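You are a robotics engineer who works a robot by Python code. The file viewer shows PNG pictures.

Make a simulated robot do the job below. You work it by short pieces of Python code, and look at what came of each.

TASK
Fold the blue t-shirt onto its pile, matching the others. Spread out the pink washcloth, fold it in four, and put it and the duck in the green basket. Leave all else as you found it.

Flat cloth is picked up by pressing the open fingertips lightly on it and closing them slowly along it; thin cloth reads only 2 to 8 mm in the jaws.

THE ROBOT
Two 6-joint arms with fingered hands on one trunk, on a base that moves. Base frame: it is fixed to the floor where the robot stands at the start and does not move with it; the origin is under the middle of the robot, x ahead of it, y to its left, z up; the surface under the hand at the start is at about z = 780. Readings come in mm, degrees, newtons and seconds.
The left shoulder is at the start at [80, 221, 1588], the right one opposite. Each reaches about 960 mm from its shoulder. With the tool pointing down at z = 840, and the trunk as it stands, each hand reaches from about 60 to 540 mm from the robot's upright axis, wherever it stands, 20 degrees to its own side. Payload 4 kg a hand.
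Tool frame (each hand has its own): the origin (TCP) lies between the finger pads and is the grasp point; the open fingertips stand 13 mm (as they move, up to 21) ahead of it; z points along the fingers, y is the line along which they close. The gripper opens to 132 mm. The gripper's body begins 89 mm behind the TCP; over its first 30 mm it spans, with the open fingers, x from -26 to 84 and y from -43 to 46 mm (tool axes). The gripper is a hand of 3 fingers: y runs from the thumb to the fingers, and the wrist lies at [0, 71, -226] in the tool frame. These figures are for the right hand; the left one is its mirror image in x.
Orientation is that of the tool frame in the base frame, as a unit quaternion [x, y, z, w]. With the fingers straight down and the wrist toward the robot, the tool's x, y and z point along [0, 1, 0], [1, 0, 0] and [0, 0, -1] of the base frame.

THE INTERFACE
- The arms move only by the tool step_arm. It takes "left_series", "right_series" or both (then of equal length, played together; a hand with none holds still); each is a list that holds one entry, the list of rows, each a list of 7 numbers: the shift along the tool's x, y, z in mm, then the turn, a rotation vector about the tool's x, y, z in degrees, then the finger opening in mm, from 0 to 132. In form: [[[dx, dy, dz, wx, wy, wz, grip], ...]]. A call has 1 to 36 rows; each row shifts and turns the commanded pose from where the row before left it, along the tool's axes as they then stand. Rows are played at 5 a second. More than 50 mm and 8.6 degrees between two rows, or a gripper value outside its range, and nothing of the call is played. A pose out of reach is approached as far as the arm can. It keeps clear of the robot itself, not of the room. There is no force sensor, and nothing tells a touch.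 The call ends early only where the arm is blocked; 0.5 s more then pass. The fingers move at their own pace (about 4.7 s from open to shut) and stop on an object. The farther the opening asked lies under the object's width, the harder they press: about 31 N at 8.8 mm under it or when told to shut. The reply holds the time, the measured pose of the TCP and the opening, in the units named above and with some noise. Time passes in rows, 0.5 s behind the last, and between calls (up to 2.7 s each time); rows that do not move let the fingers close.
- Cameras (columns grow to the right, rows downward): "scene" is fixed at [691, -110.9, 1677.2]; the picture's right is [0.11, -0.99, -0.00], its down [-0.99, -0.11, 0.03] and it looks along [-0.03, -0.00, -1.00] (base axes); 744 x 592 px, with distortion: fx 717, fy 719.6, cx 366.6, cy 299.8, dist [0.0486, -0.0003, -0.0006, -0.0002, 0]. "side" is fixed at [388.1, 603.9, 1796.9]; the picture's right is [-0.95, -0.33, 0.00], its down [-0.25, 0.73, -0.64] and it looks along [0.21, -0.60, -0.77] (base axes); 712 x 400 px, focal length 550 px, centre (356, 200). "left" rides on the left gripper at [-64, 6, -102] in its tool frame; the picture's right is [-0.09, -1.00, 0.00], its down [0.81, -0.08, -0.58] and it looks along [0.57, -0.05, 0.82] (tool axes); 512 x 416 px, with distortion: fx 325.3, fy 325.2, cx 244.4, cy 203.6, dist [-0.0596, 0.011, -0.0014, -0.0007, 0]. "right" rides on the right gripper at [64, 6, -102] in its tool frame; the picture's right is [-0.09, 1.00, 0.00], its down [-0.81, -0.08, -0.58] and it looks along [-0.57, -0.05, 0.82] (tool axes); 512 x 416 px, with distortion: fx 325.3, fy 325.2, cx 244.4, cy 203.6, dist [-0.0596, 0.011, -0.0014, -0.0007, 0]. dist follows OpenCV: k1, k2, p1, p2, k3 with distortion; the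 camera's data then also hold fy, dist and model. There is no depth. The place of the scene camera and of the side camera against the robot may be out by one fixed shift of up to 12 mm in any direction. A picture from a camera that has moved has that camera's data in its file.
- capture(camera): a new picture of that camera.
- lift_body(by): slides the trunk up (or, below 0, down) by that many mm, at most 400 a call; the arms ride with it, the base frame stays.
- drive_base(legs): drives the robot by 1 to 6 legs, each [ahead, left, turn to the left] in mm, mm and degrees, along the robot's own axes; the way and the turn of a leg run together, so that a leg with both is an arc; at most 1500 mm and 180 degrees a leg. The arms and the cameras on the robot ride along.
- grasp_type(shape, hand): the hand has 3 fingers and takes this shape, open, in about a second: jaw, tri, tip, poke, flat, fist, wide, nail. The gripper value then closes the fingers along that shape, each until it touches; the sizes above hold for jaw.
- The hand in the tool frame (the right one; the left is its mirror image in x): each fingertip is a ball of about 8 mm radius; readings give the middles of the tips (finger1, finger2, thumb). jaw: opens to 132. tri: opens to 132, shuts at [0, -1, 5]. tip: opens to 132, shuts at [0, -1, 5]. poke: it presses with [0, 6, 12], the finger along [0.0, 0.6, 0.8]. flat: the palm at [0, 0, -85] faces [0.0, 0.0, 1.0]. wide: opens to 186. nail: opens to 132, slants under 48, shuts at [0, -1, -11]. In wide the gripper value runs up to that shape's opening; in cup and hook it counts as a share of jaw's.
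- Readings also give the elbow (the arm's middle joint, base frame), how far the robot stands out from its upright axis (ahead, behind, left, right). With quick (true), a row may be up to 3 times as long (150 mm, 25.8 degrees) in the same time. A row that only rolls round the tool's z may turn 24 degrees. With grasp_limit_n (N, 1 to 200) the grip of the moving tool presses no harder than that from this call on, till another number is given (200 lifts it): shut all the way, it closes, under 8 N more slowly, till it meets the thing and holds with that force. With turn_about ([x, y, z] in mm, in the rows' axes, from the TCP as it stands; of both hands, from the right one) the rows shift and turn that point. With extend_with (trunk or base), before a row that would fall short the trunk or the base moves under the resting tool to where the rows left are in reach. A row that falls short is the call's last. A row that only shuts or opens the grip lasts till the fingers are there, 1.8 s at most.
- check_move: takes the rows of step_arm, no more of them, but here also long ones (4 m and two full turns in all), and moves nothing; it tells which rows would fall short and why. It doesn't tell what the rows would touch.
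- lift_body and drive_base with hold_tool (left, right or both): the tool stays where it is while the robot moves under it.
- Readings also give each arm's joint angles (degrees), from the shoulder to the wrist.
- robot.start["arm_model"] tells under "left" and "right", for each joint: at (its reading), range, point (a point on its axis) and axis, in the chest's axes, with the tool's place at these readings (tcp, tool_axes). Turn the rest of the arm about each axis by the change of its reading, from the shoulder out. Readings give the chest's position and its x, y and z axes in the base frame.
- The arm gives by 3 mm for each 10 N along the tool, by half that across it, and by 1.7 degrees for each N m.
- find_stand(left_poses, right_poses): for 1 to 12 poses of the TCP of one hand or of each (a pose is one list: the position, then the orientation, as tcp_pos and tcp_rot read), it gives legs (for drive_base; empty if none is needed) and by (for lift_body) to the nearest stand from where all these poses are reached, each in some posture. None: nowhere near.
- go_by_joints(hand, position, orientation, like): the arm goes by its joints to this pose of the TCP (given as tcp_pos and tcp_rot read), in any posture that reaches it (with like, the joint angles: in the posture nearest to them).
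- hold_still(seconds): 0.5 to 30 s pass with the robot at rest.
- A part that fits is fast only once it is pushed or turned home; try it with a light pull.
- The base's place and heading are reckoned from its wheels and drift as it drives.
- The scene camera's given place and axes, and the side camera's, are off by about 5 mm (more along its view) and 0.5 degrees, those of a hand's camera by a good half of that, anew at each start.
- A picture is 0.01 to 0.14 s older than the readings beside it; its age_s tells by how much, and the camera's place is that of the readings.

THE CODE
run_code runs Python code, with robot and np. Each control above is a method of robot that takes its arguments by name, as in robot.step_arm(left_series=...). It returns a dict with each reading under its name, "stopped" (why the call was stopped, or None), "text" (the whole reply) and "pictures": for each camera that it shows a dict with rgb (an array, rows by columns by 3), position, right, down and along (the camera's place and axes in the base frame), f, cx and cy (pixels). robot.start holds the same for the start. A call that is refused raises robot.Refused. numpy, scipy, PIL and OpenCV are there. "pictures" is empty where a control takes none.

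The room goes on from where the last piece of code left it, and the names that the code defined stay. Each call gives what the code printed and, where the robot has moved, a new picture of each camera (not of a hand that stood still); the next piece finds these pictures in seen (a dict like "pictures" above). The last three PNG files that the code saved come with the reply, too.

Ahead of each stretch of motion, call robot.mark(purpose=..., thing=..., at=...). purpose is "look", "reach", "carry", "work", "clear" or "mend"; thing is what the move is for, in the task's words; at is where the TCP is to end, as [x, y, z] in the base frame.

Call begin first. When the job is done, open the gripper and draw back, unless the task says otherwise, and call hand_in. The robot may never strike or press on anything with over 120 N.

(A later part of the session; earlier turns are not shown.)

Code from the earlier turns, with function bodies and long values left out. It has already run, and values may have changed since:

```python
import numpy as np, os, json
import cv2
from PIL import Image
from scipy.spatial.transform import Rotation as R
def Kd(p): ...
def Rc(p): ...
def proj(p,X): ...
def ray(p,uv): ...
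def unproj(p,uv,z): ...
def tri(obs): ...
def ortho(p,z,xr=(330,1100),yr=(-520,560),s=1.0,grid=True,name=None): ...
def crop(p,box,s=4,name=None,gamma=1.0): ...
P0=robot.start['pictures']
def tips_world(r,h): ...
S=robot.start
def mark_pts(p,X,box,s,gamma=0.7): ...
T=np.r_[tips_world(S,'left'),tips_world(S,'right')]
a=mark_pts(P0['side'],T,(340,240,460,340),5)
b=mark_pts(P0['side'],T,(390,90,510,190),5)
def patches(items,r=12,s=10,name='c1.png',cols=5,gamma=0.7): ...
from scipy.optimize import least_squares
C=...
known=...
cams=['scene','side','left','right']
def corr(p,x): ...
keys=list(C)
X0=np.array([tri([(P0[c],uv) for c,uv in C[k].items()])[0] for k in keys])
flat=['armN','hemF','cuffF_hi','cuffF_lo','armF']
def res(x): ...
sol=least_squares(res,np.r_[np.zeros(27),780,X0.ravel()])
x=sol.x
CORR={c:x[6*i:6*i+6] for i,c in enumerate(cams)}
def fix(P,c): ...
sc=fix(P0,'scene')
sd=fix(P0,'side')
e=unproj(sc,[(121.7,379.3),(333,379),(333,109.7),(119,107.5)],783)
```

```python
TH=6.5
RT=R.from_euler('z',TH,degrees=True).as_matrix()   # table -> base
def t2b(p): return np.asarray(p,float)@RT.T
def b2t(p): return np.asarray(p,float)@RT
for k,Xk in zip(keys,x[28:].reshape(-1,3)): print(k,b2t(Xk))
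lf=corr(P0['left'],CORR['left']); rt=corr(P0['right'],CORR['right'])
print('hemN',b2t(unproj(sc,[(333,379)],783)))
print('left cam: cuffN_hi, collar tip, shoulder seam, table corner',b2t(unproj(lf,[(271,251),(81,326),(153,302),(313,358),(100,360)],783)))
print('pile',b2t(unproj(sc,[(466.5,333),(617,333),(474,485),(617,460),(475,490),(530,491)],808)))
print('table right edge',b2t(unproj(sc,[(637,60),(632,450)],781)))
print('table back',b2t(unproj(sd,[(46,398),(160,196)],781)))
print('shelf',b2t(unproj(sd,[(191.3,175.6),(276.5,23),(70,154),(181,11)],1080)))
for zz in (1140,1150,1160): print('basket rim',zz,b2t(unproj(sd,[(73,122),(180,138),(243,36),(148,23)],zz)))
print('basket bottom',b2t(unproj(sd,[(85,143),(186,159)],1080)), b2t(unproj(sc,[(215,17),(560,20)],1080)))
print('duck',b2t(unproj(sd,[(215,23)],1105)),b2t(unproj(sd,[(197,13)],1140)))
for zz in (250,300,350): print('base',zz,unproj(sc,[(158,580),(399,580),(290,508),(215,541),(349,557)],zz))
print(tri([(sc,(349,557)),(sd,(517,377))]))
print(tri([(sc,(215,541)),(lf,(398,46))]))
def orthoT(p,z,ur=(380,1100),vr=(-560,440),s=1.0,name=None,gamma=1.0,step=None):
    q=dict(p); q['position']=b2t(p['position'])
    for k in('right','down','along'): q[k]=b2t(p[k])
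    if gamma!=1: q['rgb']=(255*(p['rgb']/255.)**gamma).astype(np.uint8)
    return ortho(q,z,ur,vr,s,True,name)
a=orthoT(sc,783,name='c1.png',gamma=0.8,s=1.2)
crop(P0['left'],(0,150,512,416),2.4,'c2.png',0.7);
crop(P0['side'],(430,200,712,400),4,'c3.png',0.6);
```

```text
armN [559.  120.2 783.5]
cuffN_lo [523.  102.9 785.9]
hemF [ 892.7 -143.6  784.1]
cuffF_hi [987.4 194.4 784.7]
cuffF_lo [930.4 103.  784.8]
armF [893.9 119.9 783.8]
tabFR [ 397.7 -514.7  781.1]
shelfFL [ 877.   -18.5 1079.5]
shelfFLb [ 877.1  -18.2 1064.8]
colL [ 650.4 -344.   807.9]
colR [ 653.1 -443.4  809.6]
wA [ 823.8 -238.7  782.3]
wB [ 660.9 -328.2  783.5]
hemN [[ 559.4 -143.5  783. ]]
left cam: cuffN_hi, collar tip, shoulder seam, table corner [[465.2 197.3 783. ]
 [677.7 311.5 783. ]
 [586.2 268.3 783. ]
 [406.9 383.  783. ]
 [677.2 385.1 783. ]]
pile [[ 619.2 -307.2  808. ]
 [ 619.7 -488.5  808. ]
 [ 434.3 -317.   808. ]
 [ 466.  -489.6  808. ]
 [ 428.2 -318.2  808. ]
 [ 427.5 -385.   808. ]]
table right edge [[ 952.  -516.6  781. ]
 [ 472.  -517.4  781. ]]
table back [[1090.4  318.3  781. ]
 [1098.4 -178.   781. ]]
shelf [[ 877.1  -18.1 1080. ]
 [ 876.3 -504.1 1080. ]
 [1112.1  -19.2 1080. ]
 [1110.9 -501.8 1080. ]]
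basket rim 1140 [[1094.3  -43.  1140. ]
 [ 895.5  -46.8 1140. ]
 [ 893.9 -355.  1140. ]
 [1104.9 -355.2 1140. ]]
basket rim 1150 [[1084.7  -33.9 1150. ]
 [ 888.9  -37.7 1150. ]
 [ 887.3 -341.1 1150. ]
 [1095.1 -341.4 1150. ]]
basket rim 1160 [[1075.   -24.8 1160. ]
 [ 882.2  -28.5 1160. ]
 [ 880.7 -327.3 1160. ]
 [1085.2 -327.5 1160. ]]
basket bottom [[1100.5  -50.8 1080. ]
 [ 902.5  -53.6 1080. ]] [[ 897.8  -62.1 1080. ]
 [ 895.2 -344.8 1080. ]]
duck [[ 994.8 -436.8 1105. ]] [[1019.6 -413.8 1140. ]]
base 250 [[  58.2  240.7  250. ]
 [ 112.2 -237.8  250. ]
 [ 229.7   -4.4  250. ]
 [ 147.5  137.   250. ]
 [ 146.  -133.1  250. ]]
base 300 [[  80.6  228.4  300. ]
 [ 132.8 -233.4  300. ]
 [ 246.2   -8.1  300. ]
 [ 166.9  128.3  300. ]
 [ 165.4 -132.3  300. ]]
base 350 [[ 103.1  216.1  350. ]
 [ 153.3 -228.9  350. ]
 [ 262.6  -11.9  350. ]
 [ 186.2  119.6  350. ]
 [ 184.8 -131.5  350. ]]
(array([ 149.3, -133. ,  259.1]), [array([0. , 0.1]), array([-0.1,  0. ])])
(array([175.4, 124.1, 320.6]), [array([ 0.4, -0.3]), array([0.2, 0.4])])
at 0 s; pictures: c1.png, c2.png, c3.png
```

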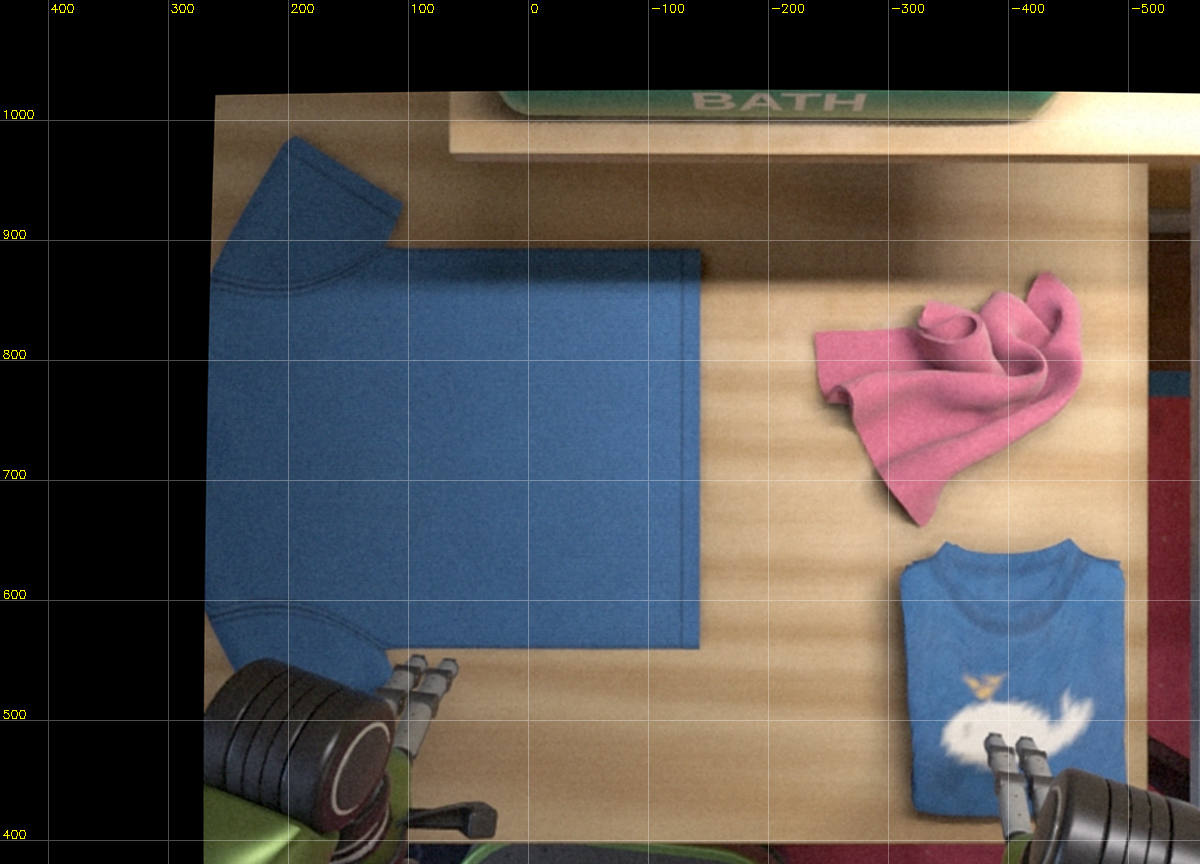

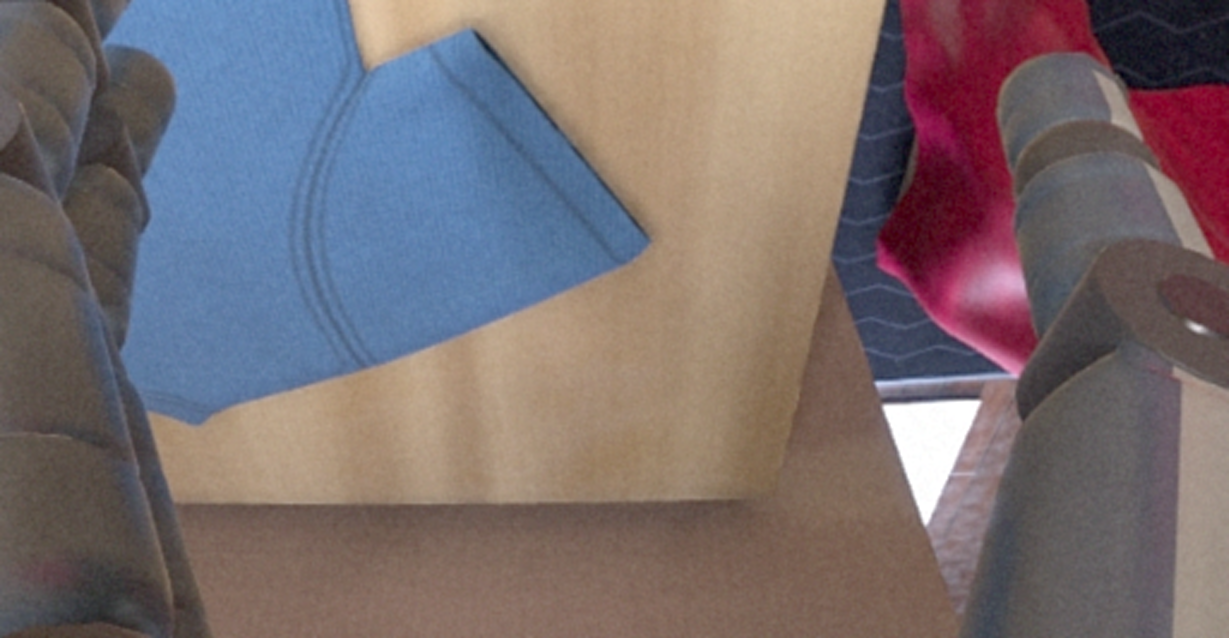

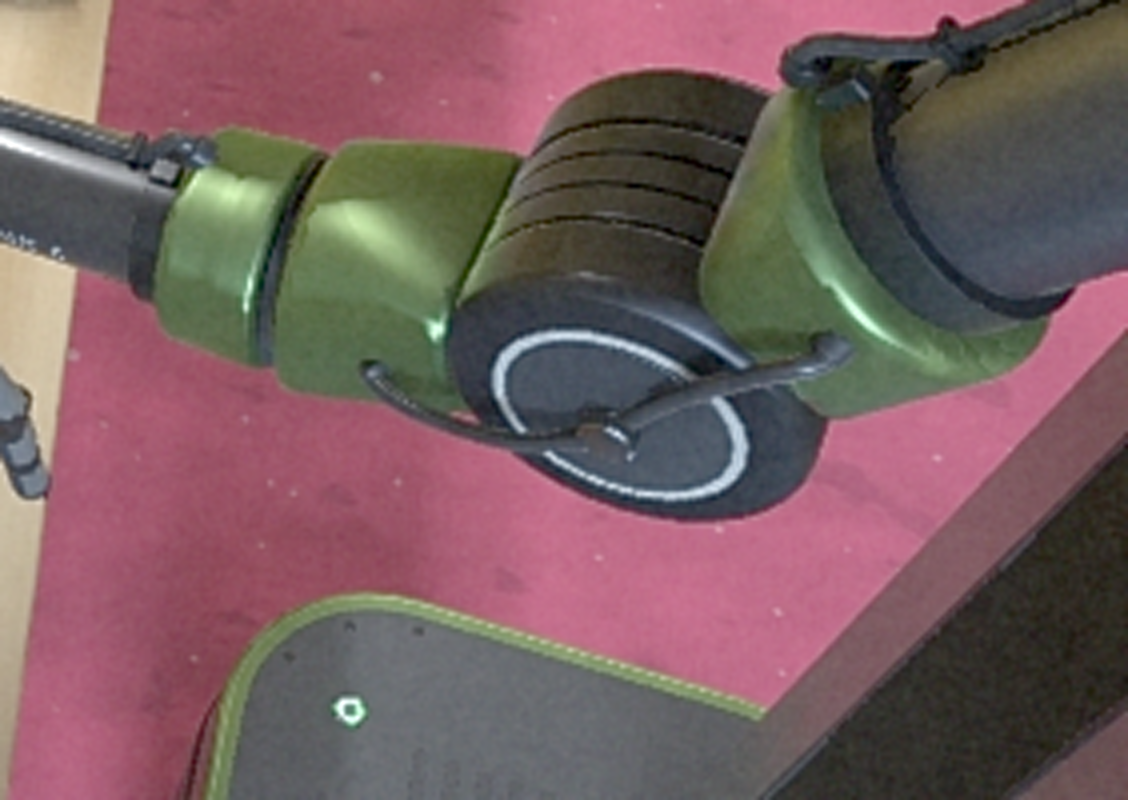

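```python
v=b2t(ray(lf,[(392,416),(350,275)])); c=b2t(lf['position'])
for vv in v: print('wall edge', c+vv*(390-c[1])/vv[1])
print('red thing',unproj(lf,[(378,125),(415,115),(367,255),(460,180)],0), unproj(sc,[(118,548),(128,575)],0))
AM=S['arm_model']; IDX=[0,1,3,4,5,6]
def rotm(a,t):
    a=a/np.linalg.norm(a);K=np.array([[0,-a[2],a[1]],[a[2],0,-a[0]],[-a[1],a[0],0]])
    return np.eye(3)+np.sin(t)*K+(1-np.cos(t))*K@K
MD={}
for h in('left','right'):
    m=AM[h];U,_,Vt=np.linalg.svd(np.array(m['tool_axes']).T)
    MD[h]=dict(at=np.array(m['at'])[IDX],rng=np.array(m['range'])[IDX],pt=np.array(m['point'])[IDX],ax=np.array(m['axis'])[IDX],tcp=np.array(m['tcp']),R=U@Vt)
def fk(h,q):
    m=MD[h];Rm=np.eye(3);t=np.zeros(3);pts=[];axs=[]
    for i in range(6):
        pts.append(Rm@m['pt'][i]+t);axs.append(Rm@m['ax'][i])
        Ri=rotm(m['ax'][i],np.radians(q[i]-m['at'][i]))
        t=t+Rm@(m['pt'][i]-Ri@m['pt'][i]);Rm=Rm@Ri
    return Rm@m['tcp']+t,Rm@m['R'],np.array(pts),np.array(axs)
def ik(h,p,Rm,q0,it=60,lim=True):
    q=np.array(q0,float);m=MD[h]
    for k in range(it):
        P,Q,pts,axs=fk(h,q)
        e=np.r_[p-P,300*R.from_matrix(Rm@Q.T).as_rotvec()]
        if np.linalg.norm(e)<0.1:break
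        J=np.r_[np.cross(axs,P-pts).T,300*axs.T]
        dq=np.degrees(J.T@np.linalg.solve(J@J.T+25*np.eye(6),e))
        dq*=min(1,15/np.abs(dq).max());q=q+dq
        if lim:q=np.clip(q,m['rng'][:,0],m['rng'][:,1])
    return q,np.linalg.norm(e)
R0=np.array([[0,1,0],[1,0,0],[0,0,-1.]]).T
def ori(yaw,fwd=0,lft=0):
    """table frame. yaw: heading of tool y (0=+u,90=+v). fwd: fingers tilted toward +u; lft: toward +v"""
    t=np.array([-(-lft),-fwd,0.])
    return R.from_rotvec(np.radians(t)).as_matrix()@R.from_euler('z',yaw,degrees=True).as_matrix()@R0
print(ori(0,20,0)[:,2],ori(0,0,20)[:,2])
def chest(bu=0,bv=0,hd=0,dz=0): # table coords of base, heading rel. table
    return np.array([bu,bv,1587.4+dz]),R.from_euler('z',hd,degrees=True).as_matrix()
def ikT(h,p,Rm,ch,q0,**k):
    return ik(h,ch[1].T@(np.array(p,float)-ch[0]),ch[1].T@Rm,q0,**k)
rs=np.random.RandomState(0)
def allik(h,p,Rm,ch,n=14):
    out=[]
    for i in range(n):
        q0=np.r_[0,30,60,rs.uniform(-160,160),rs.choice([-70,70]),rs.uniform(-170,170)]
        q,e=ikT(h,p,Rm,ch,q0)
        if e<1 and not any(np.abs(q-o).max()<3 for o in out): out.append(q)
    return out
for dz in (0,-150,-300):
  ch=chest(60,0,0,dz); print('dz',dz)
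  for yaw,fwd in [(0,0),(0,30),(90,0),(-90,0),(135,0),(-135,0),(180,0),(180,-20)]:
    print(yaw,fwd,[ [np.round(q).astype(int).tolist() for q in allik('right',(u,-130,795),ori(yaw,fwd),ch,8)] for u in (570,880)])
```

```text
wall edge [328.5 390.  850.5]
wall edge [322.1 390.  639.9]
red thing [[  13.3  397.1    0. ]
 [ -96.3  351.5    0. ]
 [-132.1  968.     0. ]
 [-362.   569.9    0. ]] [[ 10.2 403.4   0. ]
 [-49.9 373.    0. ]]
[ 0.3  0.  -0.9] [ 0.   0.3 -0.9]
dz 0
0 0 [[], []]
0 30 [[[-13, 12, 48, 3, -70, 12]], []]
90 0 [[], []]
-90 0 [[[-3, 24, 27, 48, -60, 65], [-3, 24, 28, -132, 60, -115]], []]
135 0 [[[-20, 16, 40, 130, 50, 96]], []]
-135 0 [[[-6, 11, 48, 45, -35, 109], [-6, 11, 48, -135, 35, -71]], []]
180 0 [[[-14, 9, 51, 156, 23, 33], [-14, 9, 51, -24, -23, -147]], []]
180 -20 [[[-12, 29, 22, -7, -31, -163]], []]
dz -150
0 0 [[], []]
0 30 [[[-13, 2, 88, 2, -100, 13]], []]
90 0 [[[-20, 13, 73, 142, 100, 108], [-20, 13, 73, -38, -100, -72]], []]
-90 0 [[[-3, 9, 79, -140, 87, -90]], []]
135 0 [[[-20, 4, 84, -37, -73, -109]], []]
-135 0 [[[-6, 1, 88, 28, -59, 133], [-6, 1, 88, -152, 59, -47]], []]
180 0 [[[-14, -1, 90, -11, -51, -162]], []]
180 -20 [[[-11, 12, 77, -4, -69, -168]], []]
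dz -300
0 0 [[], []]
0 30 [[], []]
90 0 [[], []]
-90 0 [[[-3, 10, 102, 42, -105, 107]], []]
135 0 [[[-20, 6, 107, 144, 93, 56], [-20, 6, 107, -36, -93, -124]], []]
-135 0 [[[-6, 3, 111, 24, -82, 145]], []]
180 0 [[], []]
180 -20 [[[-11, 13, 100, -4, -93, -169]], []]
at 0 s; pictures: none, as the robot has not moved
```

```python
from scipy.spatial.transform import Slerp
def pathik(h,poses,ch,q0):
    q=np.array(q0,float);Q=[];E=[]
    for p,Rm in poses:
        q,e=ikT(h,p,Rm,ch,q);Q.append(q.copy());E.append(e)
    return np.array(Q),np.array(E)
def lin(a,b,n):
    sl=Slerp([0,1],R.from_matrix([a[1],b[1]]))
    return [(np.array(a[0],float)*(1-t)+np.array(b[0],float)*t,sl(t).as_matrix()) for t in np.linspace(0,1,n+1)[1:]]
for bu in (120,140):
 for dz in (-200,-260,-320):
  ch=chest(bu,0,0,dz);print('bu',bu,'dz',dz)
  for h,yaw,v,pts in (('right',172,-120,[(588,0),(715,-25),(865,0),(740,35)]),('left',-168,190,[(503,0),(790,-25),(955,0),(660,35)])):
    s=1 if h=='right' else -1
    o=[]
    for u,f in pts:
        q,e=ikT(h,(u,v,800),ori(yaw,f),ch,[-10,10,90,-10,-50,-160] if h=='right' else [-5,10,90,10,-50,160])
        o.append((np.round(q).astype(int).tolist(),round(e)))
    print(' ',h,o)
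print(robot.find_stand(left_poses=[list(t2b((955,190,800)))+list(R.from_matrix(RT@ori(-168)).as_quat())],right_poses=[list(t2b((865,-120,800)))+list(R.from_matrix(RT@ori(172)).as_quat())])['text'])
```

```text
bu 120 dz -200
  right [([-19, -6, 105, -19, -63, -150], 0), ([-11, 30, 58, -8, -75, -161], 0), ([-10, 43, 33, -18, -40, -151], 0), ([-17, 0, 85, -64, -24, -108], 0)]
  left [([-11, -20, 118, -17, -62, 172], 187), ([-4, 58, 6, -11, -50, 172], 153), ([-4, 62, 2, -15, -24, 172], 174), ([-16, -11, 104, -51, -30, 172], 376)]
bu 120 dz -260
  right [([-19, -5, 114, -18, -73, -153], 0), ([-11, 29, 69, -8, -85, -162], 0), ([-10, 39, 51, -15, -53, -157], 0), ([-17, -1, 96, -47, -30, -126], 0)]
  left [([-11, -19, 127, -15, -72, 172], 170), ([-4, 46, 40, -9, -73, 172], 132), ([-4, 66, 2, -16, -29, 172], 171), ([-12, -13, 113, -38, -33, 172], 296)]
bu 120 dz -320
  right [([-19, -2, 121, -17, -83, -157], 0), ([-11, 31, 77, -8, -94, -163], 0), ([-10, 39, 61, -13, -63, -160], 0), ([-17, -1, 106, -37, -38, -138], 0)]
  left [([-11, -16, 135, -15, -82, 172], 154), ([-4, 45, 53, -9, -84, 172], 122), ([-4, 70, 2, -16, -34, 172], 168), ([-11, -13, 122, -30, -39, 172], 241)]
bu 140 dz -200
  right [([-20, -9, 108, -20, -64, -149], 0), ([-12, 26, 64, -8, -77, -161], 0), ([-11, 37, 45, -17, -45, -153], 0), ([-18, -3, 88, -64, -25, -107], 0)]
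  left [([-12, -22, 120, -17, -62, 172], 195), ([-4, 45, 32, -10, -63, 172], 142), ([-4, 61, 2, -17, -24, 172], 177), ([-17, -14, 107, -53, -31, 172], 388)]
bu 140 dz -260
  right [([-20, -8, 117, -18, -73, -152], 0), ([-12, 26, 75, -8, -87, -162], 0), ([-11, 35, 59, -14, -56, -157], 0), ([-18, -4, 99, -48, -31, -125], 0)]
  left [([-12, -22, 130, -16, -71, 172], 177), ([-4, 41, 50, -9, -77, 172], 129), ([-4, 58, 17, -15, -37, 172], 198), ([-14, -16, 116, -40, -34, 172], 307)]
bu 140 dz -320
  right [([-20, -5, 124, -18, -83, -156], 0), ([-12, 28, 82, -8, -96, -163], 0), ([-11, 35, 68, -13, -65, -160], 0), ([-18, -4, 109, -38, -38, -137], 0)]
  left [([-12, -19, 138, -15, -82, 172], 159), ([-4, 40, 61, -9, -87, 172], 120), ([-4, 64, 14, -16, -40, 172], 179), ([-12, -16, 124, -31, -39, 172], 249)]
legs: [[300.0, 0.0, 0.0]]
by: -300.0
at 0 s; pictures: scene, side
```

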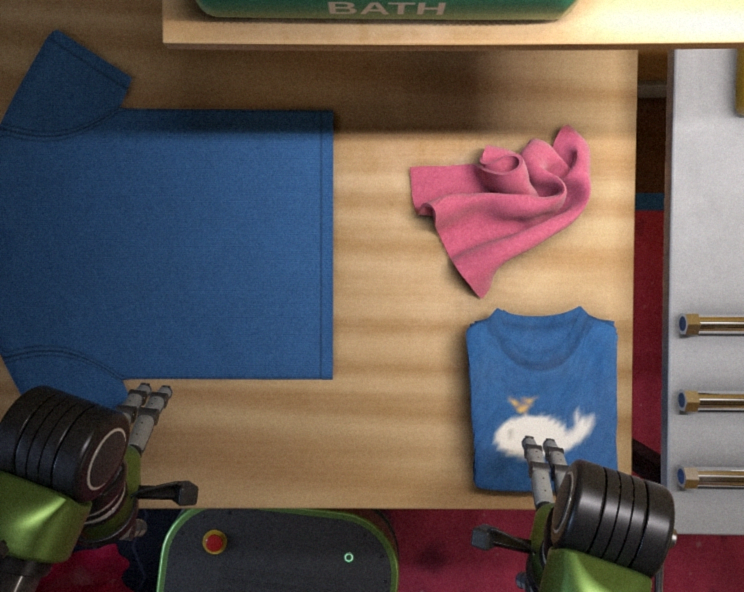

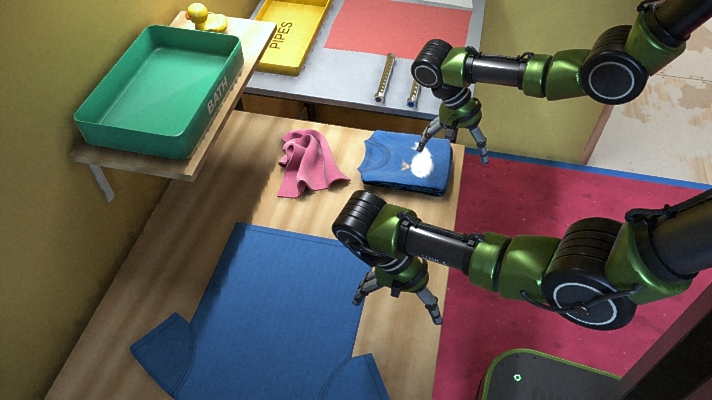

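```python
for bu in (120,140):
 for dz in (-260,-320,-360):
  ch=chest(bu,0,0,dz);print('bu',bu,'dz',dz)
  for h,yaw,v,pts in (('left',-170,190,[(503,0),(790,-25),(955,0),(955,8),(660,35)]),):
    o=[]
    for u,f in pts:
        q,e=ikT(h,(u,v,800),ori(yaw,f),ch,[-10,10,90,-10,-50,-160])
        o.append((np.round(q).astype(int).tolist(),round(e)))
    print(' ',h,o)
# start state in table frame
for h in('left','right'): print(h,b2t(S[h+'_tcp_pos']))
```

```text
bu 120 dz -260
  left [([-10, -21, 127, -14, -69, -159], 0), ([-4, 44, 44, -8, -74, -166], 0), ([-4, 65, 2, -14, -29, -157], 35), ([-4, 63, 2, -23, -20, -148], 13), ([-9, -16, 110, -38, -25, -135], 0)]
bu 120 dz -320
  left [([-10, -18, 136, -13, -80, -162], 0), ([-4, 43, 56, -7, -85, -168], 0), ([-4, 69, 2, -15, -33, -157], 12), ([-4, 52, 34, -14, -41, -159], 0), ([-9, -15, 119, -28, -34, -146], 0)]
bu 120 dz -360
  left [([-10, -15, 141, -13, -88, -164], 0), ([-4, 44, 61, -7, -91, -168], 0), ([-4, 65, 19, -12, -45, -161], 0), ([-4, 51, 44, -12, -48, -161], 0), ([-9, -14, 125, -24, -40, -151], 0)]
bu 140 dz -260
  left [([-11, -24, 130, -15, -68, -158], 0), ([-4, 39, 53, -8, -78, -167], 0), ([-4, 65, 2, -16, -29, -155], 16), ([-4, 50, 29, -17, -33, -155], 0), ([-10, -19, 112, -40, -25, -133], 0)]
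bu 140 dz -320
  left [([-11, -21, 138, -14, -79, -161], 0), ([-4, 39, 63, -7, -88, -168], 0), ([-4, 56, 29, -12, -47, -161], 0), ([-4, 46, 47, -13, -46, -161], 0), ([-10, -18, 122, -29, -33, -144], 0)]
bu 140 dz -360
  left [([-11, -18, 143, -14, -87, -163], 0), ([-4, 40, 68, -7, -94, -169], 0), ([-4, 54, 39, -11, -55, -163], 0), ([-4, 46, 53, -12, -53, -162], 0), ([-10, -17, 128, -25, -40, -150], 0)]
left [488.1  55.  895.7]
right [ 431.4 -368.3  894.5]
at 0 s; pictures: none, as the robot has not moved
```

```python
LAST=S
def show(r):
    print('t',r['clock'],'stopped',r['stopped'],'base',r['robot x, y, heading'],'chest',r['chest position'])
    for h in('left','right'):
        print(h,'T',b2t(r[h+'_tcp_pos']),'w',r[h+'_width'],'tips',r[h+'_fingertips'],'q',r[h+'_joint angles'])
robot.mark(purpose='reach',thing='blue t-shirt',at=[602,178,896])
r=robot.drive_base(legs=[[136,8,6.5]]);LAST=r
print(r['text'])
```

```text
clock: 2.3
left_tcp_pos: [599.9, 177.5, 896.0]
left_tcp_rot: [0.667, 0.745, 0.0, -0.001]
left_width: 131.9
left_shape: jaw
left_fingertips: [[-11.8, 73.3, 4.6], [12.0, 74.7, 4.8], [0.5, -74.9, 3.5]]
left_joint angles: [-13.3, 18.9, 0.0, 56.5, 9.3, -114.4, 14.2]
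left_elbow: [349.0, 225.0, 1245.0]
right_tcp_pos: [638.6, -247.6, 895.1]
right_tcp_rot: [0.667, 0.745, 0.001, -0.001]
right_width: 131.9
right_shape: jaw
right_fingertips: [[12.4, 73.6, 5.2], [-11.5, 74.2, 4.4], [0.8, -76.0, 4.0]]
right_joint angles: [11.8, 16.7, 0.0, 59.7, -8.3, -115.5, -12.8]
right_elbow: [385.0, -209.0, 1239.0]
trunk travel left (down, up): [-840.0, 0.0]
robot x, y, heading: [137.7, 15.6, 6.3]
stands out: [610.0, 290.0, 310.0, 360.0]
chest position: [140.4, 15.2, 1587.4]
chest axes: [[0.9939, 0.1102, -0.0019], [-0.1102, 0.9939, 0.0005], [0.002, -0.0003, 1.0]]
at 2 s; pictures: scene, right, left, side
```

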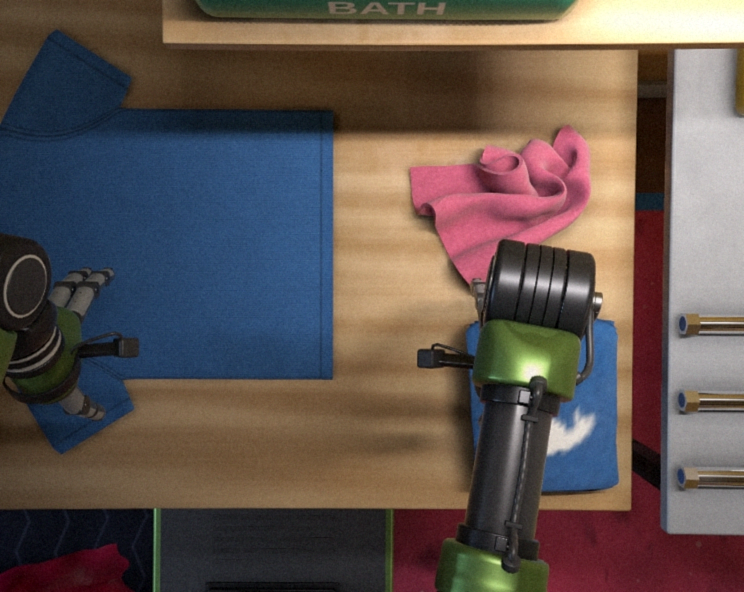

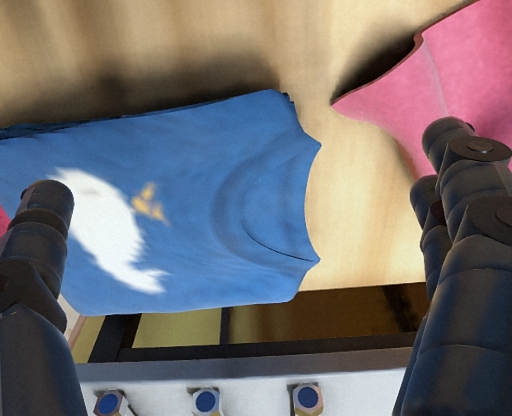

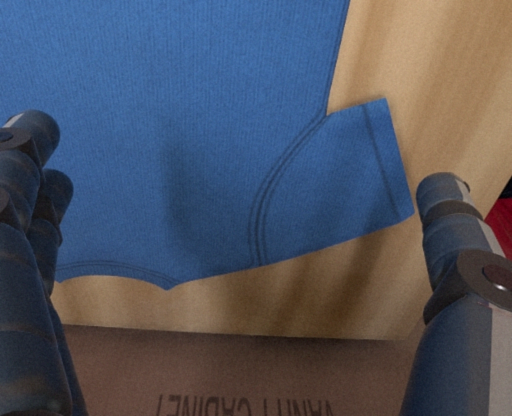

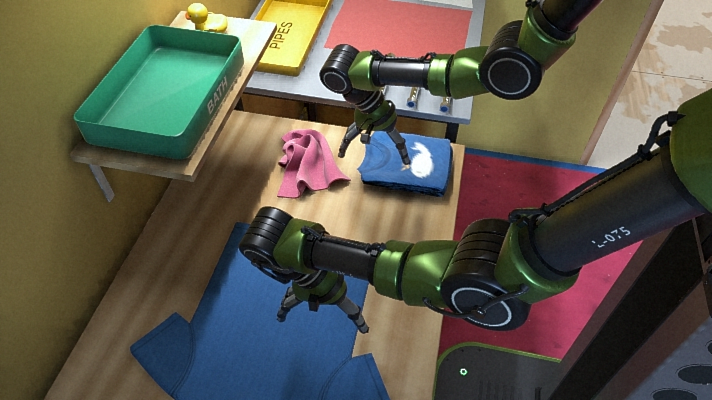

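```python
P1=dict(seen); R1=LAST
print('left', b2t(unproj(P1['left'],[(327,115),(386,97),(414,213),(168,290),(260,265),(60,323),(390,341)],783.5)))
print('right',b2t(unproj(P1['right'],[(321.5,144.5),(320,261)],808.7)),b2t(unproj(P1['right'],[(330,104)],783.5)))
for a,b in (((152.2,180),(327,115)),((196,160.5),(386,97)),((271,251),(414,213)),((81,326),(168,290))):
    X,e=tri([(P0['left'],a),(P1['left'],b)]);print(b2t(X),e)
print(b2t(unproj(fix(P1,'scene'),[(61,453),(133,407)],784)))
T1=np.r_[tips_world(LAST,'left'),tips_world(LAST,'right')]
a=mark_pts(fix(P1,'scene'),T1,(30,250,150,440),4); b=mark_pts(fix(P1,'side'),T1,(260,100,430,350),3.04)
Image.fromarray(np.hstack([a,b[:760]])).save('c1.png')

CMD={}
def sync(r,hands=('left','right')):
    for h in hands:
        CMD[h]=[b2t(r[h+'_tcp_pos']),RT.T@R.from_quat(r[h+'_tcp_rot']).as_matrix(),CMD[h][2] if h in CMD else r[h+'_width']]
sync(LAST)
def rows_of(h,poses):
    p,Q,g=CMD[h];rows=[]
    for P,Rm,G in poses:
        d=Q.T@(np.array(P)-p);w=np.degrees(R.from_matrix(Q.T@Rm).as_rotvec())
        rows.append([*map(float,d),*map(float,w),float(G)]);p,Q=np.array(P,float),Rm
    return rows
def chT(r): return b2t(r['chest position']),RT.T@np.array(r['chest axes']).T
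def qof(r,h): return np.array(r[h+'_joint angles'])[IDX]
def segd(a,b,c,d):
    s=np.linspace(0,1,25)[:,None];A=a+(b-a)*s;B=c+(d-c)*s
    return np.linalg.norm(A[:,None]-B[None],axis=2).min()
def body(h,q,ch):
    P,Q,pts,axs=fk(h,q);W=lambda X:ch[0]+ch[1]@X
    sx=1 if h=='right' else -1
    wr=pts[4]; caps=[(W(pts[2]),W(pts[3]),62),(W(pts[3]),W(wr),42),(W(wr-axs[4]*20),W(wr+axs[4]*20),54),(W(wr),W(P+Q@[0,0,-120]),46),(W(P+Q@[0,0,-100]),W(P),27),(W(P+Q@[0,0,-110]),W(P+Q@[sx*72,6,-108]),15)]
    return caps
def clear(caps):
    o={'shelf':1e3,'box':1e3,'table':1e3}
    for i,(a,b,rad) in enumerate(caps):
        X=a+(b-a)*np.linspace(0,1,12)[:,None]
        def bd(lo,hi): return np.linalg.norm(np.maximum(0,np.maximum(np.array(lo)-X,X-np.array(hi))),axis=1).min()-rad
        o['shelf']=min(o['shelf'],bd((877,-505,1065),(1112,-18,1080)),bd((890,-358,1080),(1105,-42,1148)))
        o['box']=min(o['box'],bd((320,388,0),(1200,700,1400)))
        if i!=4:o['table']=min(o['table'],bd((398,-517,700),(1100,385,781)))
    return o
def plan_check(L=None,Rr=None,ch=None,q0=None,verbose=True,real=True):
    ch=ch or chT(LAST);Qs={}
    n=len(L or Rr)
    for h,ps in(('left',L),('right',Rr)):
        qq=q0[h] if q0 else qof(LAST,h)
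        if ps is None: Qs[h]=np.tile(qq,(n,1));continue
        Q,E=pathik(h,[(a,b) for a,b,_ in ps],ch,qq);Qs[h]=Q
        cl=[clear(body(h,q,ch)) for q in Q]
        rw=np.array(rows_of(h,ps))
        if verbose: print(h,'n',n,'ikerr %.1f'%E.max(),'qmin',Q.min(0),'qmax',Q.max(0),'dq %.0f'%np.abs(np.diff(np.r_[[qq],Q],axis=0)).max(),{k:round(min(c[k] for c in cl)) for k in cl[0]},'step %.1f %.1f'%(np.linalg.norm(rw[:,:3],axis=1).max(),np.linalg.norm(rw[:,3:6],axis=1).max()))
    dm=[min(segd(a,b,c,d)-r1-r2 for a,b,r1 in body('left',ql,ch) for c,d,r2 in body('right',qr,ch)) for ql,qr in zip(Qs['left'],Qs['right'])]
    if verbose: print('arm-arm %.0f at row %d'%(min(dm),np.argmin(dm)))
    if real:
        kw={h+'_series':[rows_of(h,ps)] for h,ps in(('left',L),('right',Rr)) if ps}
        try: print(robot.check_move(**kw)['text'])
        except robot.Refused as e: print('refused',e)
    return {h:Qs[h][-1] for h in Qs}
def go(L=None,Rr=None,quiet=False,**k):
    global LAST
    kw={h+'_series':[rows_of(h,ps)] for h,ps in(('left',L),('right',Rr)) if ps}
    r=robot.step_arm(**kw,**k);LAST=r
    for h,ps in(('left',L),('right',Rr)):
        if ps: CMD[h]=[np.array(ps[-1][0],float),ps[-1][1],ps[-1][2]]
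    if not quiet or r['stopped']:
        print('t',r['clock'],'stopped',r['stopped'],'chest z',r['chest position'][2])
        for h,ps in(('left',L),('right',Rr)):
            if ps: print(' ',h,'T',b2t(r[h+'_tcp_pos']),'err',b2t(r[h+'_tcp_pos'])-CMD[h][0],'rot',np.degrees(R.from_matrix(RT.T@R.from_quat(r[h+'_tcp_rot']).as_matrix()@CMD[h][1].T).as_rotvec()),'w',r[h+'_width'],r[h+'_fingertips'],'q',qof(r,h))
    if r['stopped']: print(r['text']); raise RuntimeError('stopped')
    return r
def ease(n,a=0.2):
    t=(np.arange(n)+0.5)/n; v=np.minimum(1,np.minimum(t,1-t)/a); s=np.cumsum(v);return s/s[-1]
def mark(purpose,thing,p): robot.mark(purpose=purpose,thing=thing,at=[float(round(a)) for a in t2b(p)])
s=ease(24,0.12); sp=ease(24,0.35)
pl,pr=CMD['left'][0],CMD['right'][0]
GL=np.array([504,191,840.]);GR=np.array([585,-121,840.])
L=[(pl+(GL-pl)*b**1.3,ori(-175*a),max(30,132-102*min(1,(i+1)/21))) for i,(a,b) in enumerate(zip(s,sp))]
Rr=[(pr+(GR-pr)*np.array([b**1.3,b,b**2]),ori(178*a),max(30,132-102*min(1,(i+1)/21))) for i,(a,b) in enumerate(zip(s,sp))]
plan_check(L,Rr)
```

```text
left [[557.9 117.4 783.5]
 [521.3 101.2 783.5]
 [464.5 193.2 783.5]
 [674.4 309.1 783.5]
 [586.6 265.  783.5]
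 [800.4 380.1 783.5]
 [416.1 381.  783.5]]
right [[ 652.5 -344.6  808.7]
 [ 655.7 -447.4  808.7]] [[ 662.5 -327.8  783.5]]
[558.8 116.6 787.1] [array([-0.2, -0.5]), array([0.1, 0.6])]
[523.5 100.2 788.6] [array([-0.1, -0.3]), array([0.1, 0.4])]
[466.9 191.2 787.3] [array([-0.2, -0.6]), array([0.2, 0.7])]
[673.  301.3 789.3] [array([0.1, 0.3]), array([-0.1, -0.4])]
[[467.5 195.1 784. ]
 [524.5 106.1 784. ]]
left n 24 ikerr 0.1 qmin [ -22.8  -19.4   54.9  -42.  -114.7 -153.5] qmax [ -9.3  19.8  88.8   8.6 -31.6  12.9] dq 13 {'shelf': 169, 'box': 111, 'table': 133} step 11.3 8.3
right n 24 ikerr 0.1 qmin [ -21.1   -5.4   58.6  -41.6 -114.9 -144.3] qmax [ 11.4  17.3  76.8  -9.2 -35.6 -14. ] dq 10 {'shelf': 146, 'box': 423, 'table': 133} step 13.7 8.4
arm-arm 81 at row 13
every row is in reach
left fingertips at the last pose, as now bent (base frame): [[404.0, 244.0, 835.0], [409.0, 221.0, 835.0], [552.0, 262.0, 836.0]]
right fingertips at the last pose, as now bent (base frame): [[521.0, -71.0, 835.0], [519.0, -48.0, 835.0], [669.0, -48.0, 836.0]]
at 2 s; pictures: scene, side, c1.png
```

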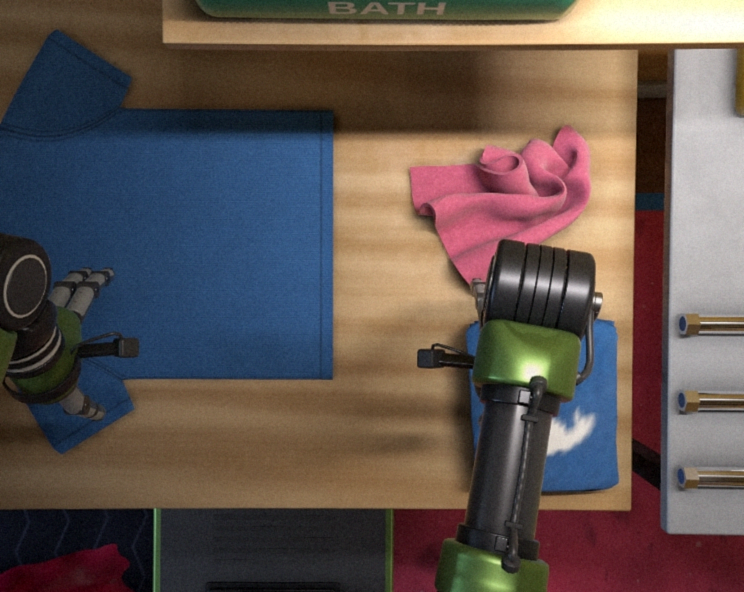

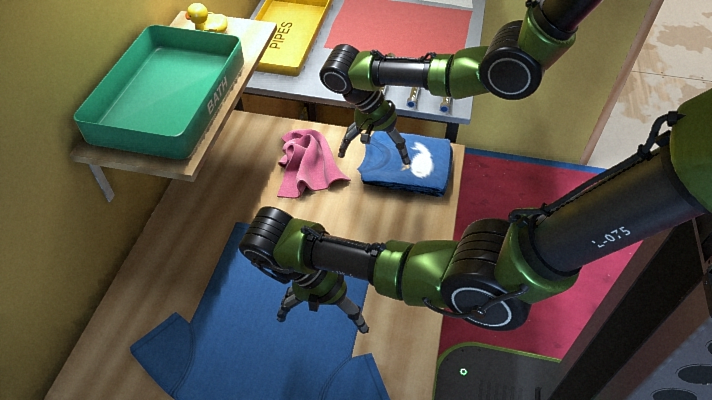

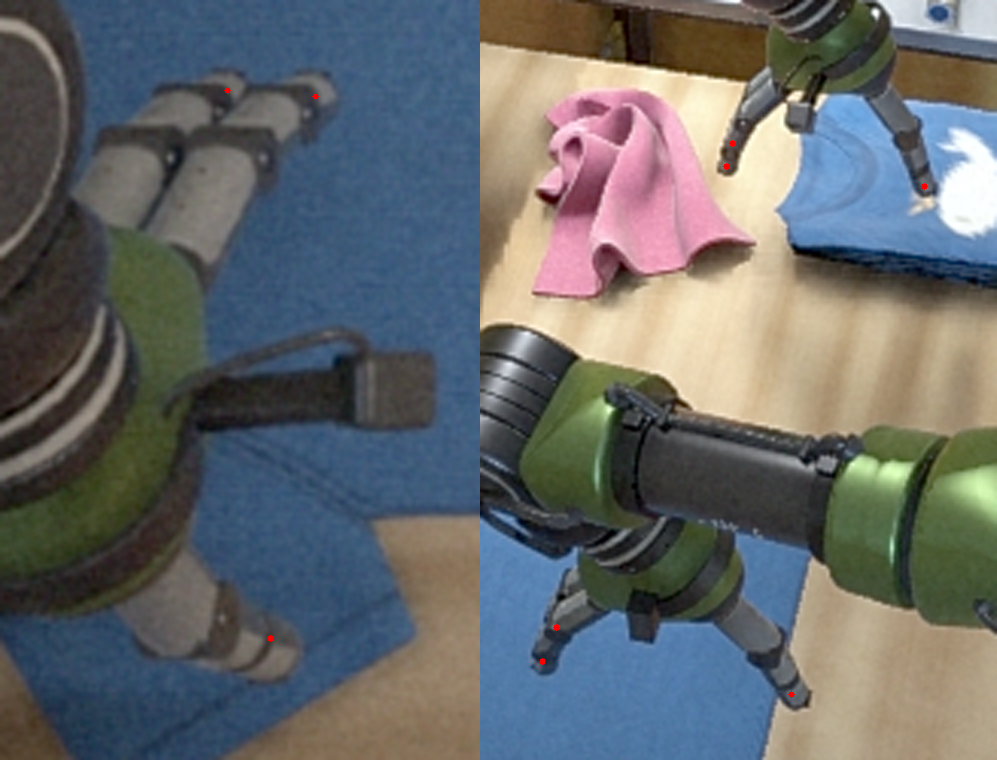

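```python
mark('reach','blue t-shirt',GR)
go(L,Rr)
```

```text
t 8.3 stopped None chest z 1587.4
  left T [503.3 191.9 839.8] err [-0.7  0.9 -0.2] rot [-0.3  0.   0.3] w 30.8 [[-12.3, 23.4, 5.7], [12.0, 22.9, 4.9], [-0.1, -24.0, 4.1]] q [  -9.   -19.8   89.2  -17.6  -31.4 -153.5]
  right T [ 583.5 -120.2  840. ] err [-1.5  0.8 -0. ] rot [-0.1  0.2  0.1] w 29.4 [[12.3, 23.1, 5.1], [-11.3, 22.6, 5.1], [-0.2, -23.9, 4.3]] q [ -19.5   -5.7   77.3  -23.4  -36.  -144.2]
at 8 s; pictures: scene, right, left, side
```

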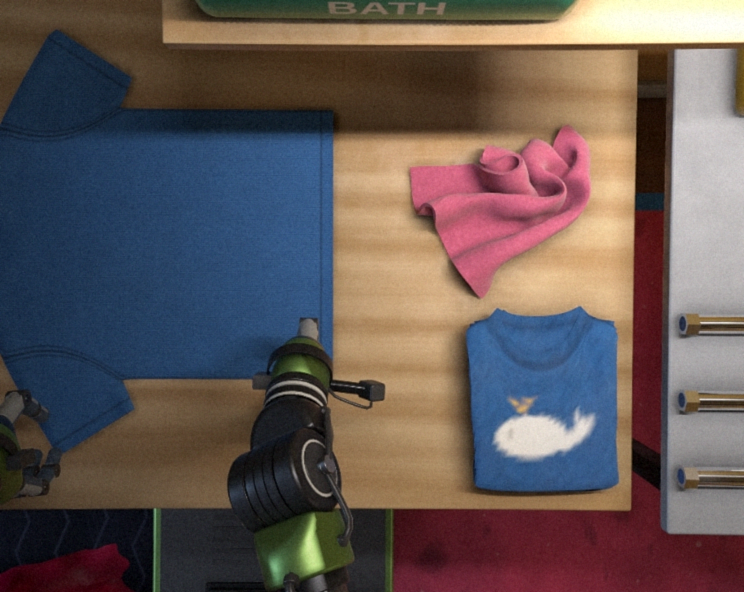

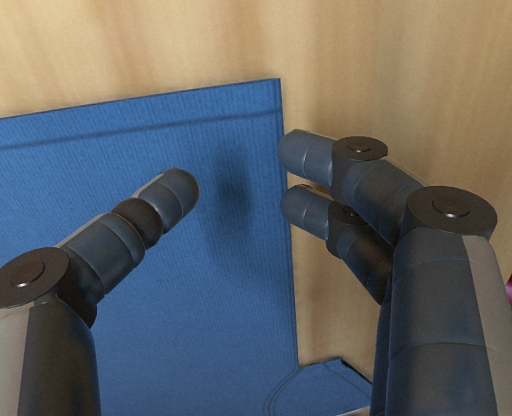

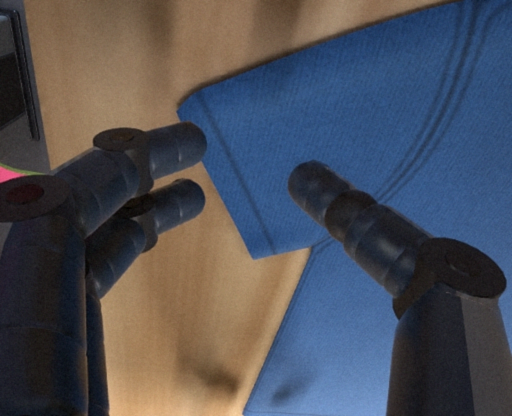

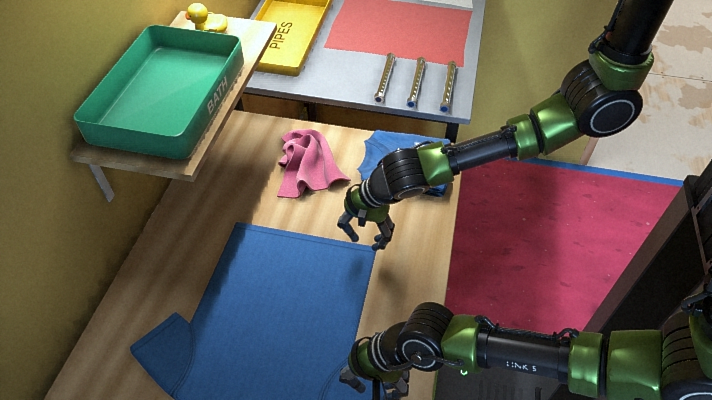

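```python
P2=dict(seen)
mark('reach','blue t-shirt',GR)
r=robot.lift_body(by=-285,hold_tool='both');LAST=r;show(r);sync(r)
def cap(*cs):
    out={}
    for c in cs:
        rr=robot.capture(camera=c); out[c]=fix(rr['pictures'],c)
    return out
P3=cap('left','right')
for nm,a,b in (('cuff tip',(414,213),(177,110)),('cuff lo',(386,97),(253,259))):
    X,e=tri([(P1['left'],a),(P2['left'],b)]);print(nm,b2t(X),e)
print(b2t(unproj(P2['left'],[(177,110),(253,259),(311,247)],784)))
print(b2t(unproj(P2['right'],[(279.5,78),(299,368),(0,118)],784)))
X,e=tri([(P2['right'],(279.5,78)),(sc,(333,379))]);print(b2t(X),e)
X,e=tri([(P2['right'],(299,368)),(P2['left'],(311,247))]);print(b2t(X),e)
```

```text
t 12.9 stopped None base [137.6, 15.6, 6.3] chest [138.6, 16.1, 1305.1]
left T [503.2 191.9 840.4] w 30.8 tips [[-12.3, 23.4, 5.7], [12.0, 22.9, 4.9], [-0.1, -24.0, 4.1]] q [-9.0, -22.1, 0.0, 139.4, -9.3, -78.2, -166.7]
right T [ 583.7 -120.5  841. ] w 29.4 tips [[12.3, 23.1, 5.1], [-11.3, 22.6, 5.1], [-0.2, -23.9, 4.3]] q [-19.5, -6.1, 0.0, 126.3, -13.6, -82.4, -161.8]
cuff tip [466.1 194.3 782.7] [array([-2.7,  0.3]), array([-3.8,  1.6])]
cuff lo [524.1 101.6 785.3] [array([-3.3,  0.9]), array([-2.8,  1.3])]
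[[468.2 196.  784. ]
 [526.  101.8 784. ]
 [561.5 119.7 784. ]]
[[ 563.6 -143.4  784. ]
 [ 561.1  119.9  784. ]
 [ 706.5 -142.9  784. ]]
[ 562.3 -144.5  790.6] [array([4.1, 0.9]), array([ 0.4, -1.5])]
[561.3 119.8 784.1] [array([-0.2,  0.1]), array([-0.3, -0. ])]
at 13 s; pictures: scene, side
```

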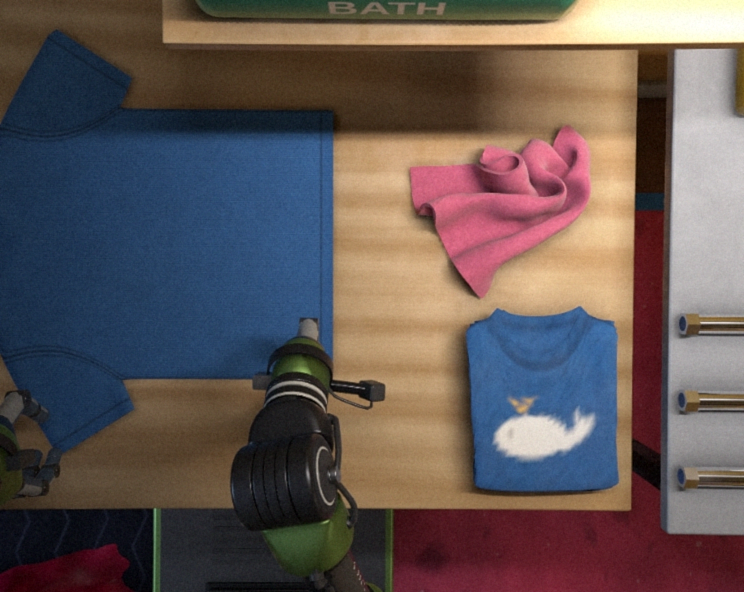

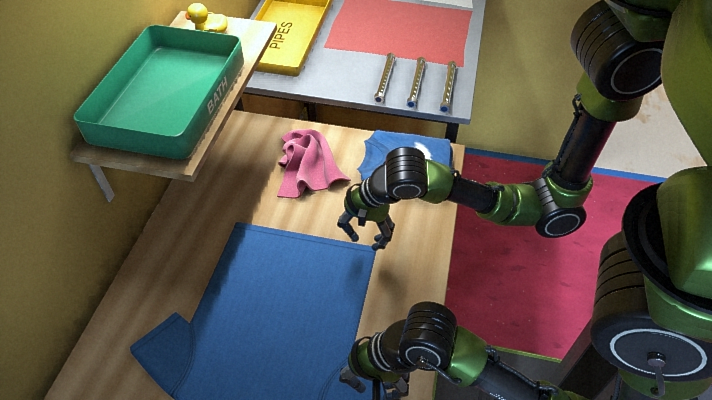

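```python
def seg(h,P,Rm=None,g=None,n=6,a=0.3,start=None):
    p0,R0_,g0=start or CMD[h]
    Rm=R0_ if Rm is None else Rm; g=g0 if g is None else g
    sl=Slerp([0,1],R.from_matrix([R0_,Rm])); P=np.array(P,float)
    return [(p0+(P-p0)*t,sl(min(1,t)).as_matrix(),g0+(g-g0)*t) for t in ease(n,a)]
mark('reach','blue t-shirt',(588,-121,794))
go(seg('left',(505,189,794.5),ori(-175),n=6,a=0.45),seg('right',(588.5,-121,794.5),ori(178),n=6,a=0.45))
```

```text
t 14.4 stopped None chest z 1305.4
  left T [504.4 188.9 795.9] err [-0.6 -0.1  1.4] rot [ 0.2 -0.1 -0.2] w 31.1 [[-12.3, 23.4, 5.7], [12.0, 22.9, 4.9], [-0.1, -24.0, 4.1]] q [ -10.   -24.   132.8  -10.4  -70.  -165. ]
  right T [ 588.4 -120.8  795.8] err [-0.1  0.2  1.3] rot [-0.2  0.   0.3] w 29.7 [[12.3, 23.1, 5.1], [-11.3, 22.6, 5.1], [-0.2, -23.9, 4.3]] q [ -19.1   -7.9  119.9  -13.8  -74.4 -160.1]
at 14 s; pictures: scene, right, left, side
```

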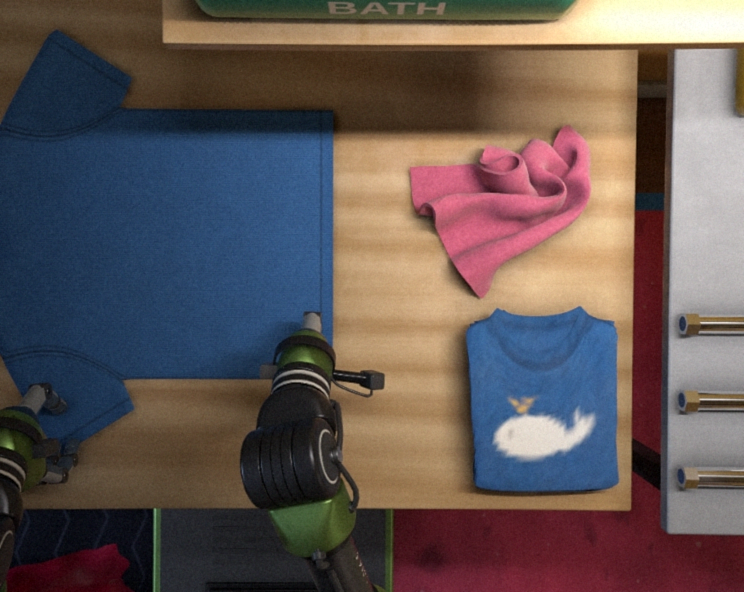

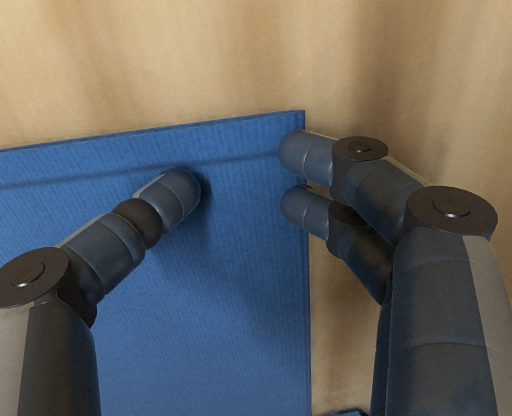

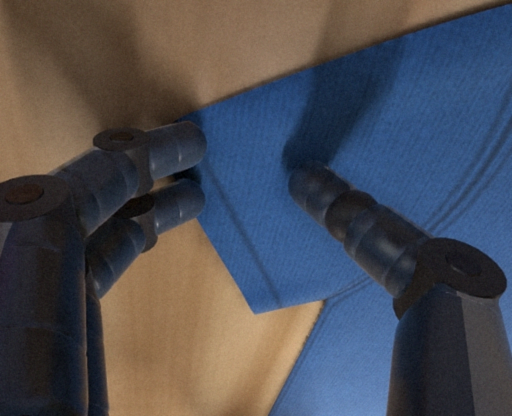

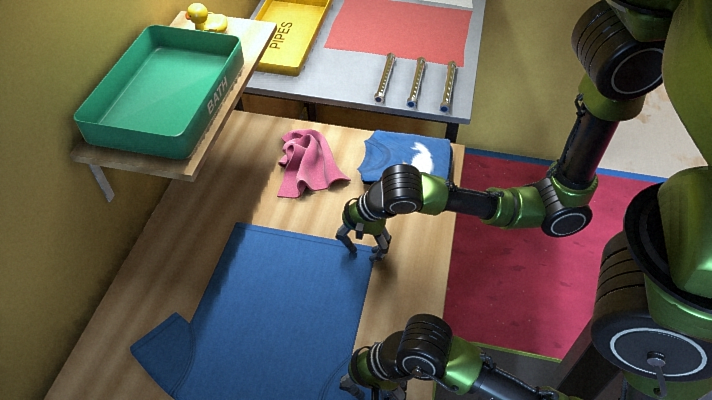

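```python
P4=dict(seen)
X,e=tri([(P2['right'],(279.5,78)),(P4['right'],(304.5,110))]);print(b2t(X),e)
X,e=tri([(P2['left'],(253,259)),(P4['left'],(254,314))]);print(b2t(X),e)
go(seg('left',(505,189,792.5),n=1),seg('right',(588.5,-121,792.5),n=1))
rr=[robot.capture(camera='right') for i in range(3)]
print([ (a.get('left_tcp_pos'),a.get('right_tcp_pos'),a.get('clock')) for a in rr])
```

```text
[ 563.8 -143.5  784.7] [array([-0.3,  0.2]), array([ 0.3, -0.3])]
[524.2 108.8 791.2] [array([-0.3, -0. ]), array([0.4, 0. ])]
t 15.1 stopped None chest z 1305.4
  left T [504.8 189.  796.1] err [-0.2 -0.   3.6] rot [ 0.1 -0.1 -0.2] w 29.4 [[-12.3, 23.4, 5.7], [12.0, 22.9, 4.9], [-0.1, -24.0, 4.1]] q [  -9.9  -23.9  132.7  -10.2  -70.  -165. ]
  right T [ 588.5 -120.8  795.6] err [0.  0.2 3.1] rot [-0.1 -0.2  0.1] w 29.7 [[12.3, 23.1, 5.1], [-11.3, 22.6, 5.1], [0.5, -24.2, 3.7]] q [ -19.1   -8.   119.9  -13.9  -74.  -160. ]
[(None, None, None), (None, None, None), (None, None, None)]
at 15 s; pictures: scene, side
```

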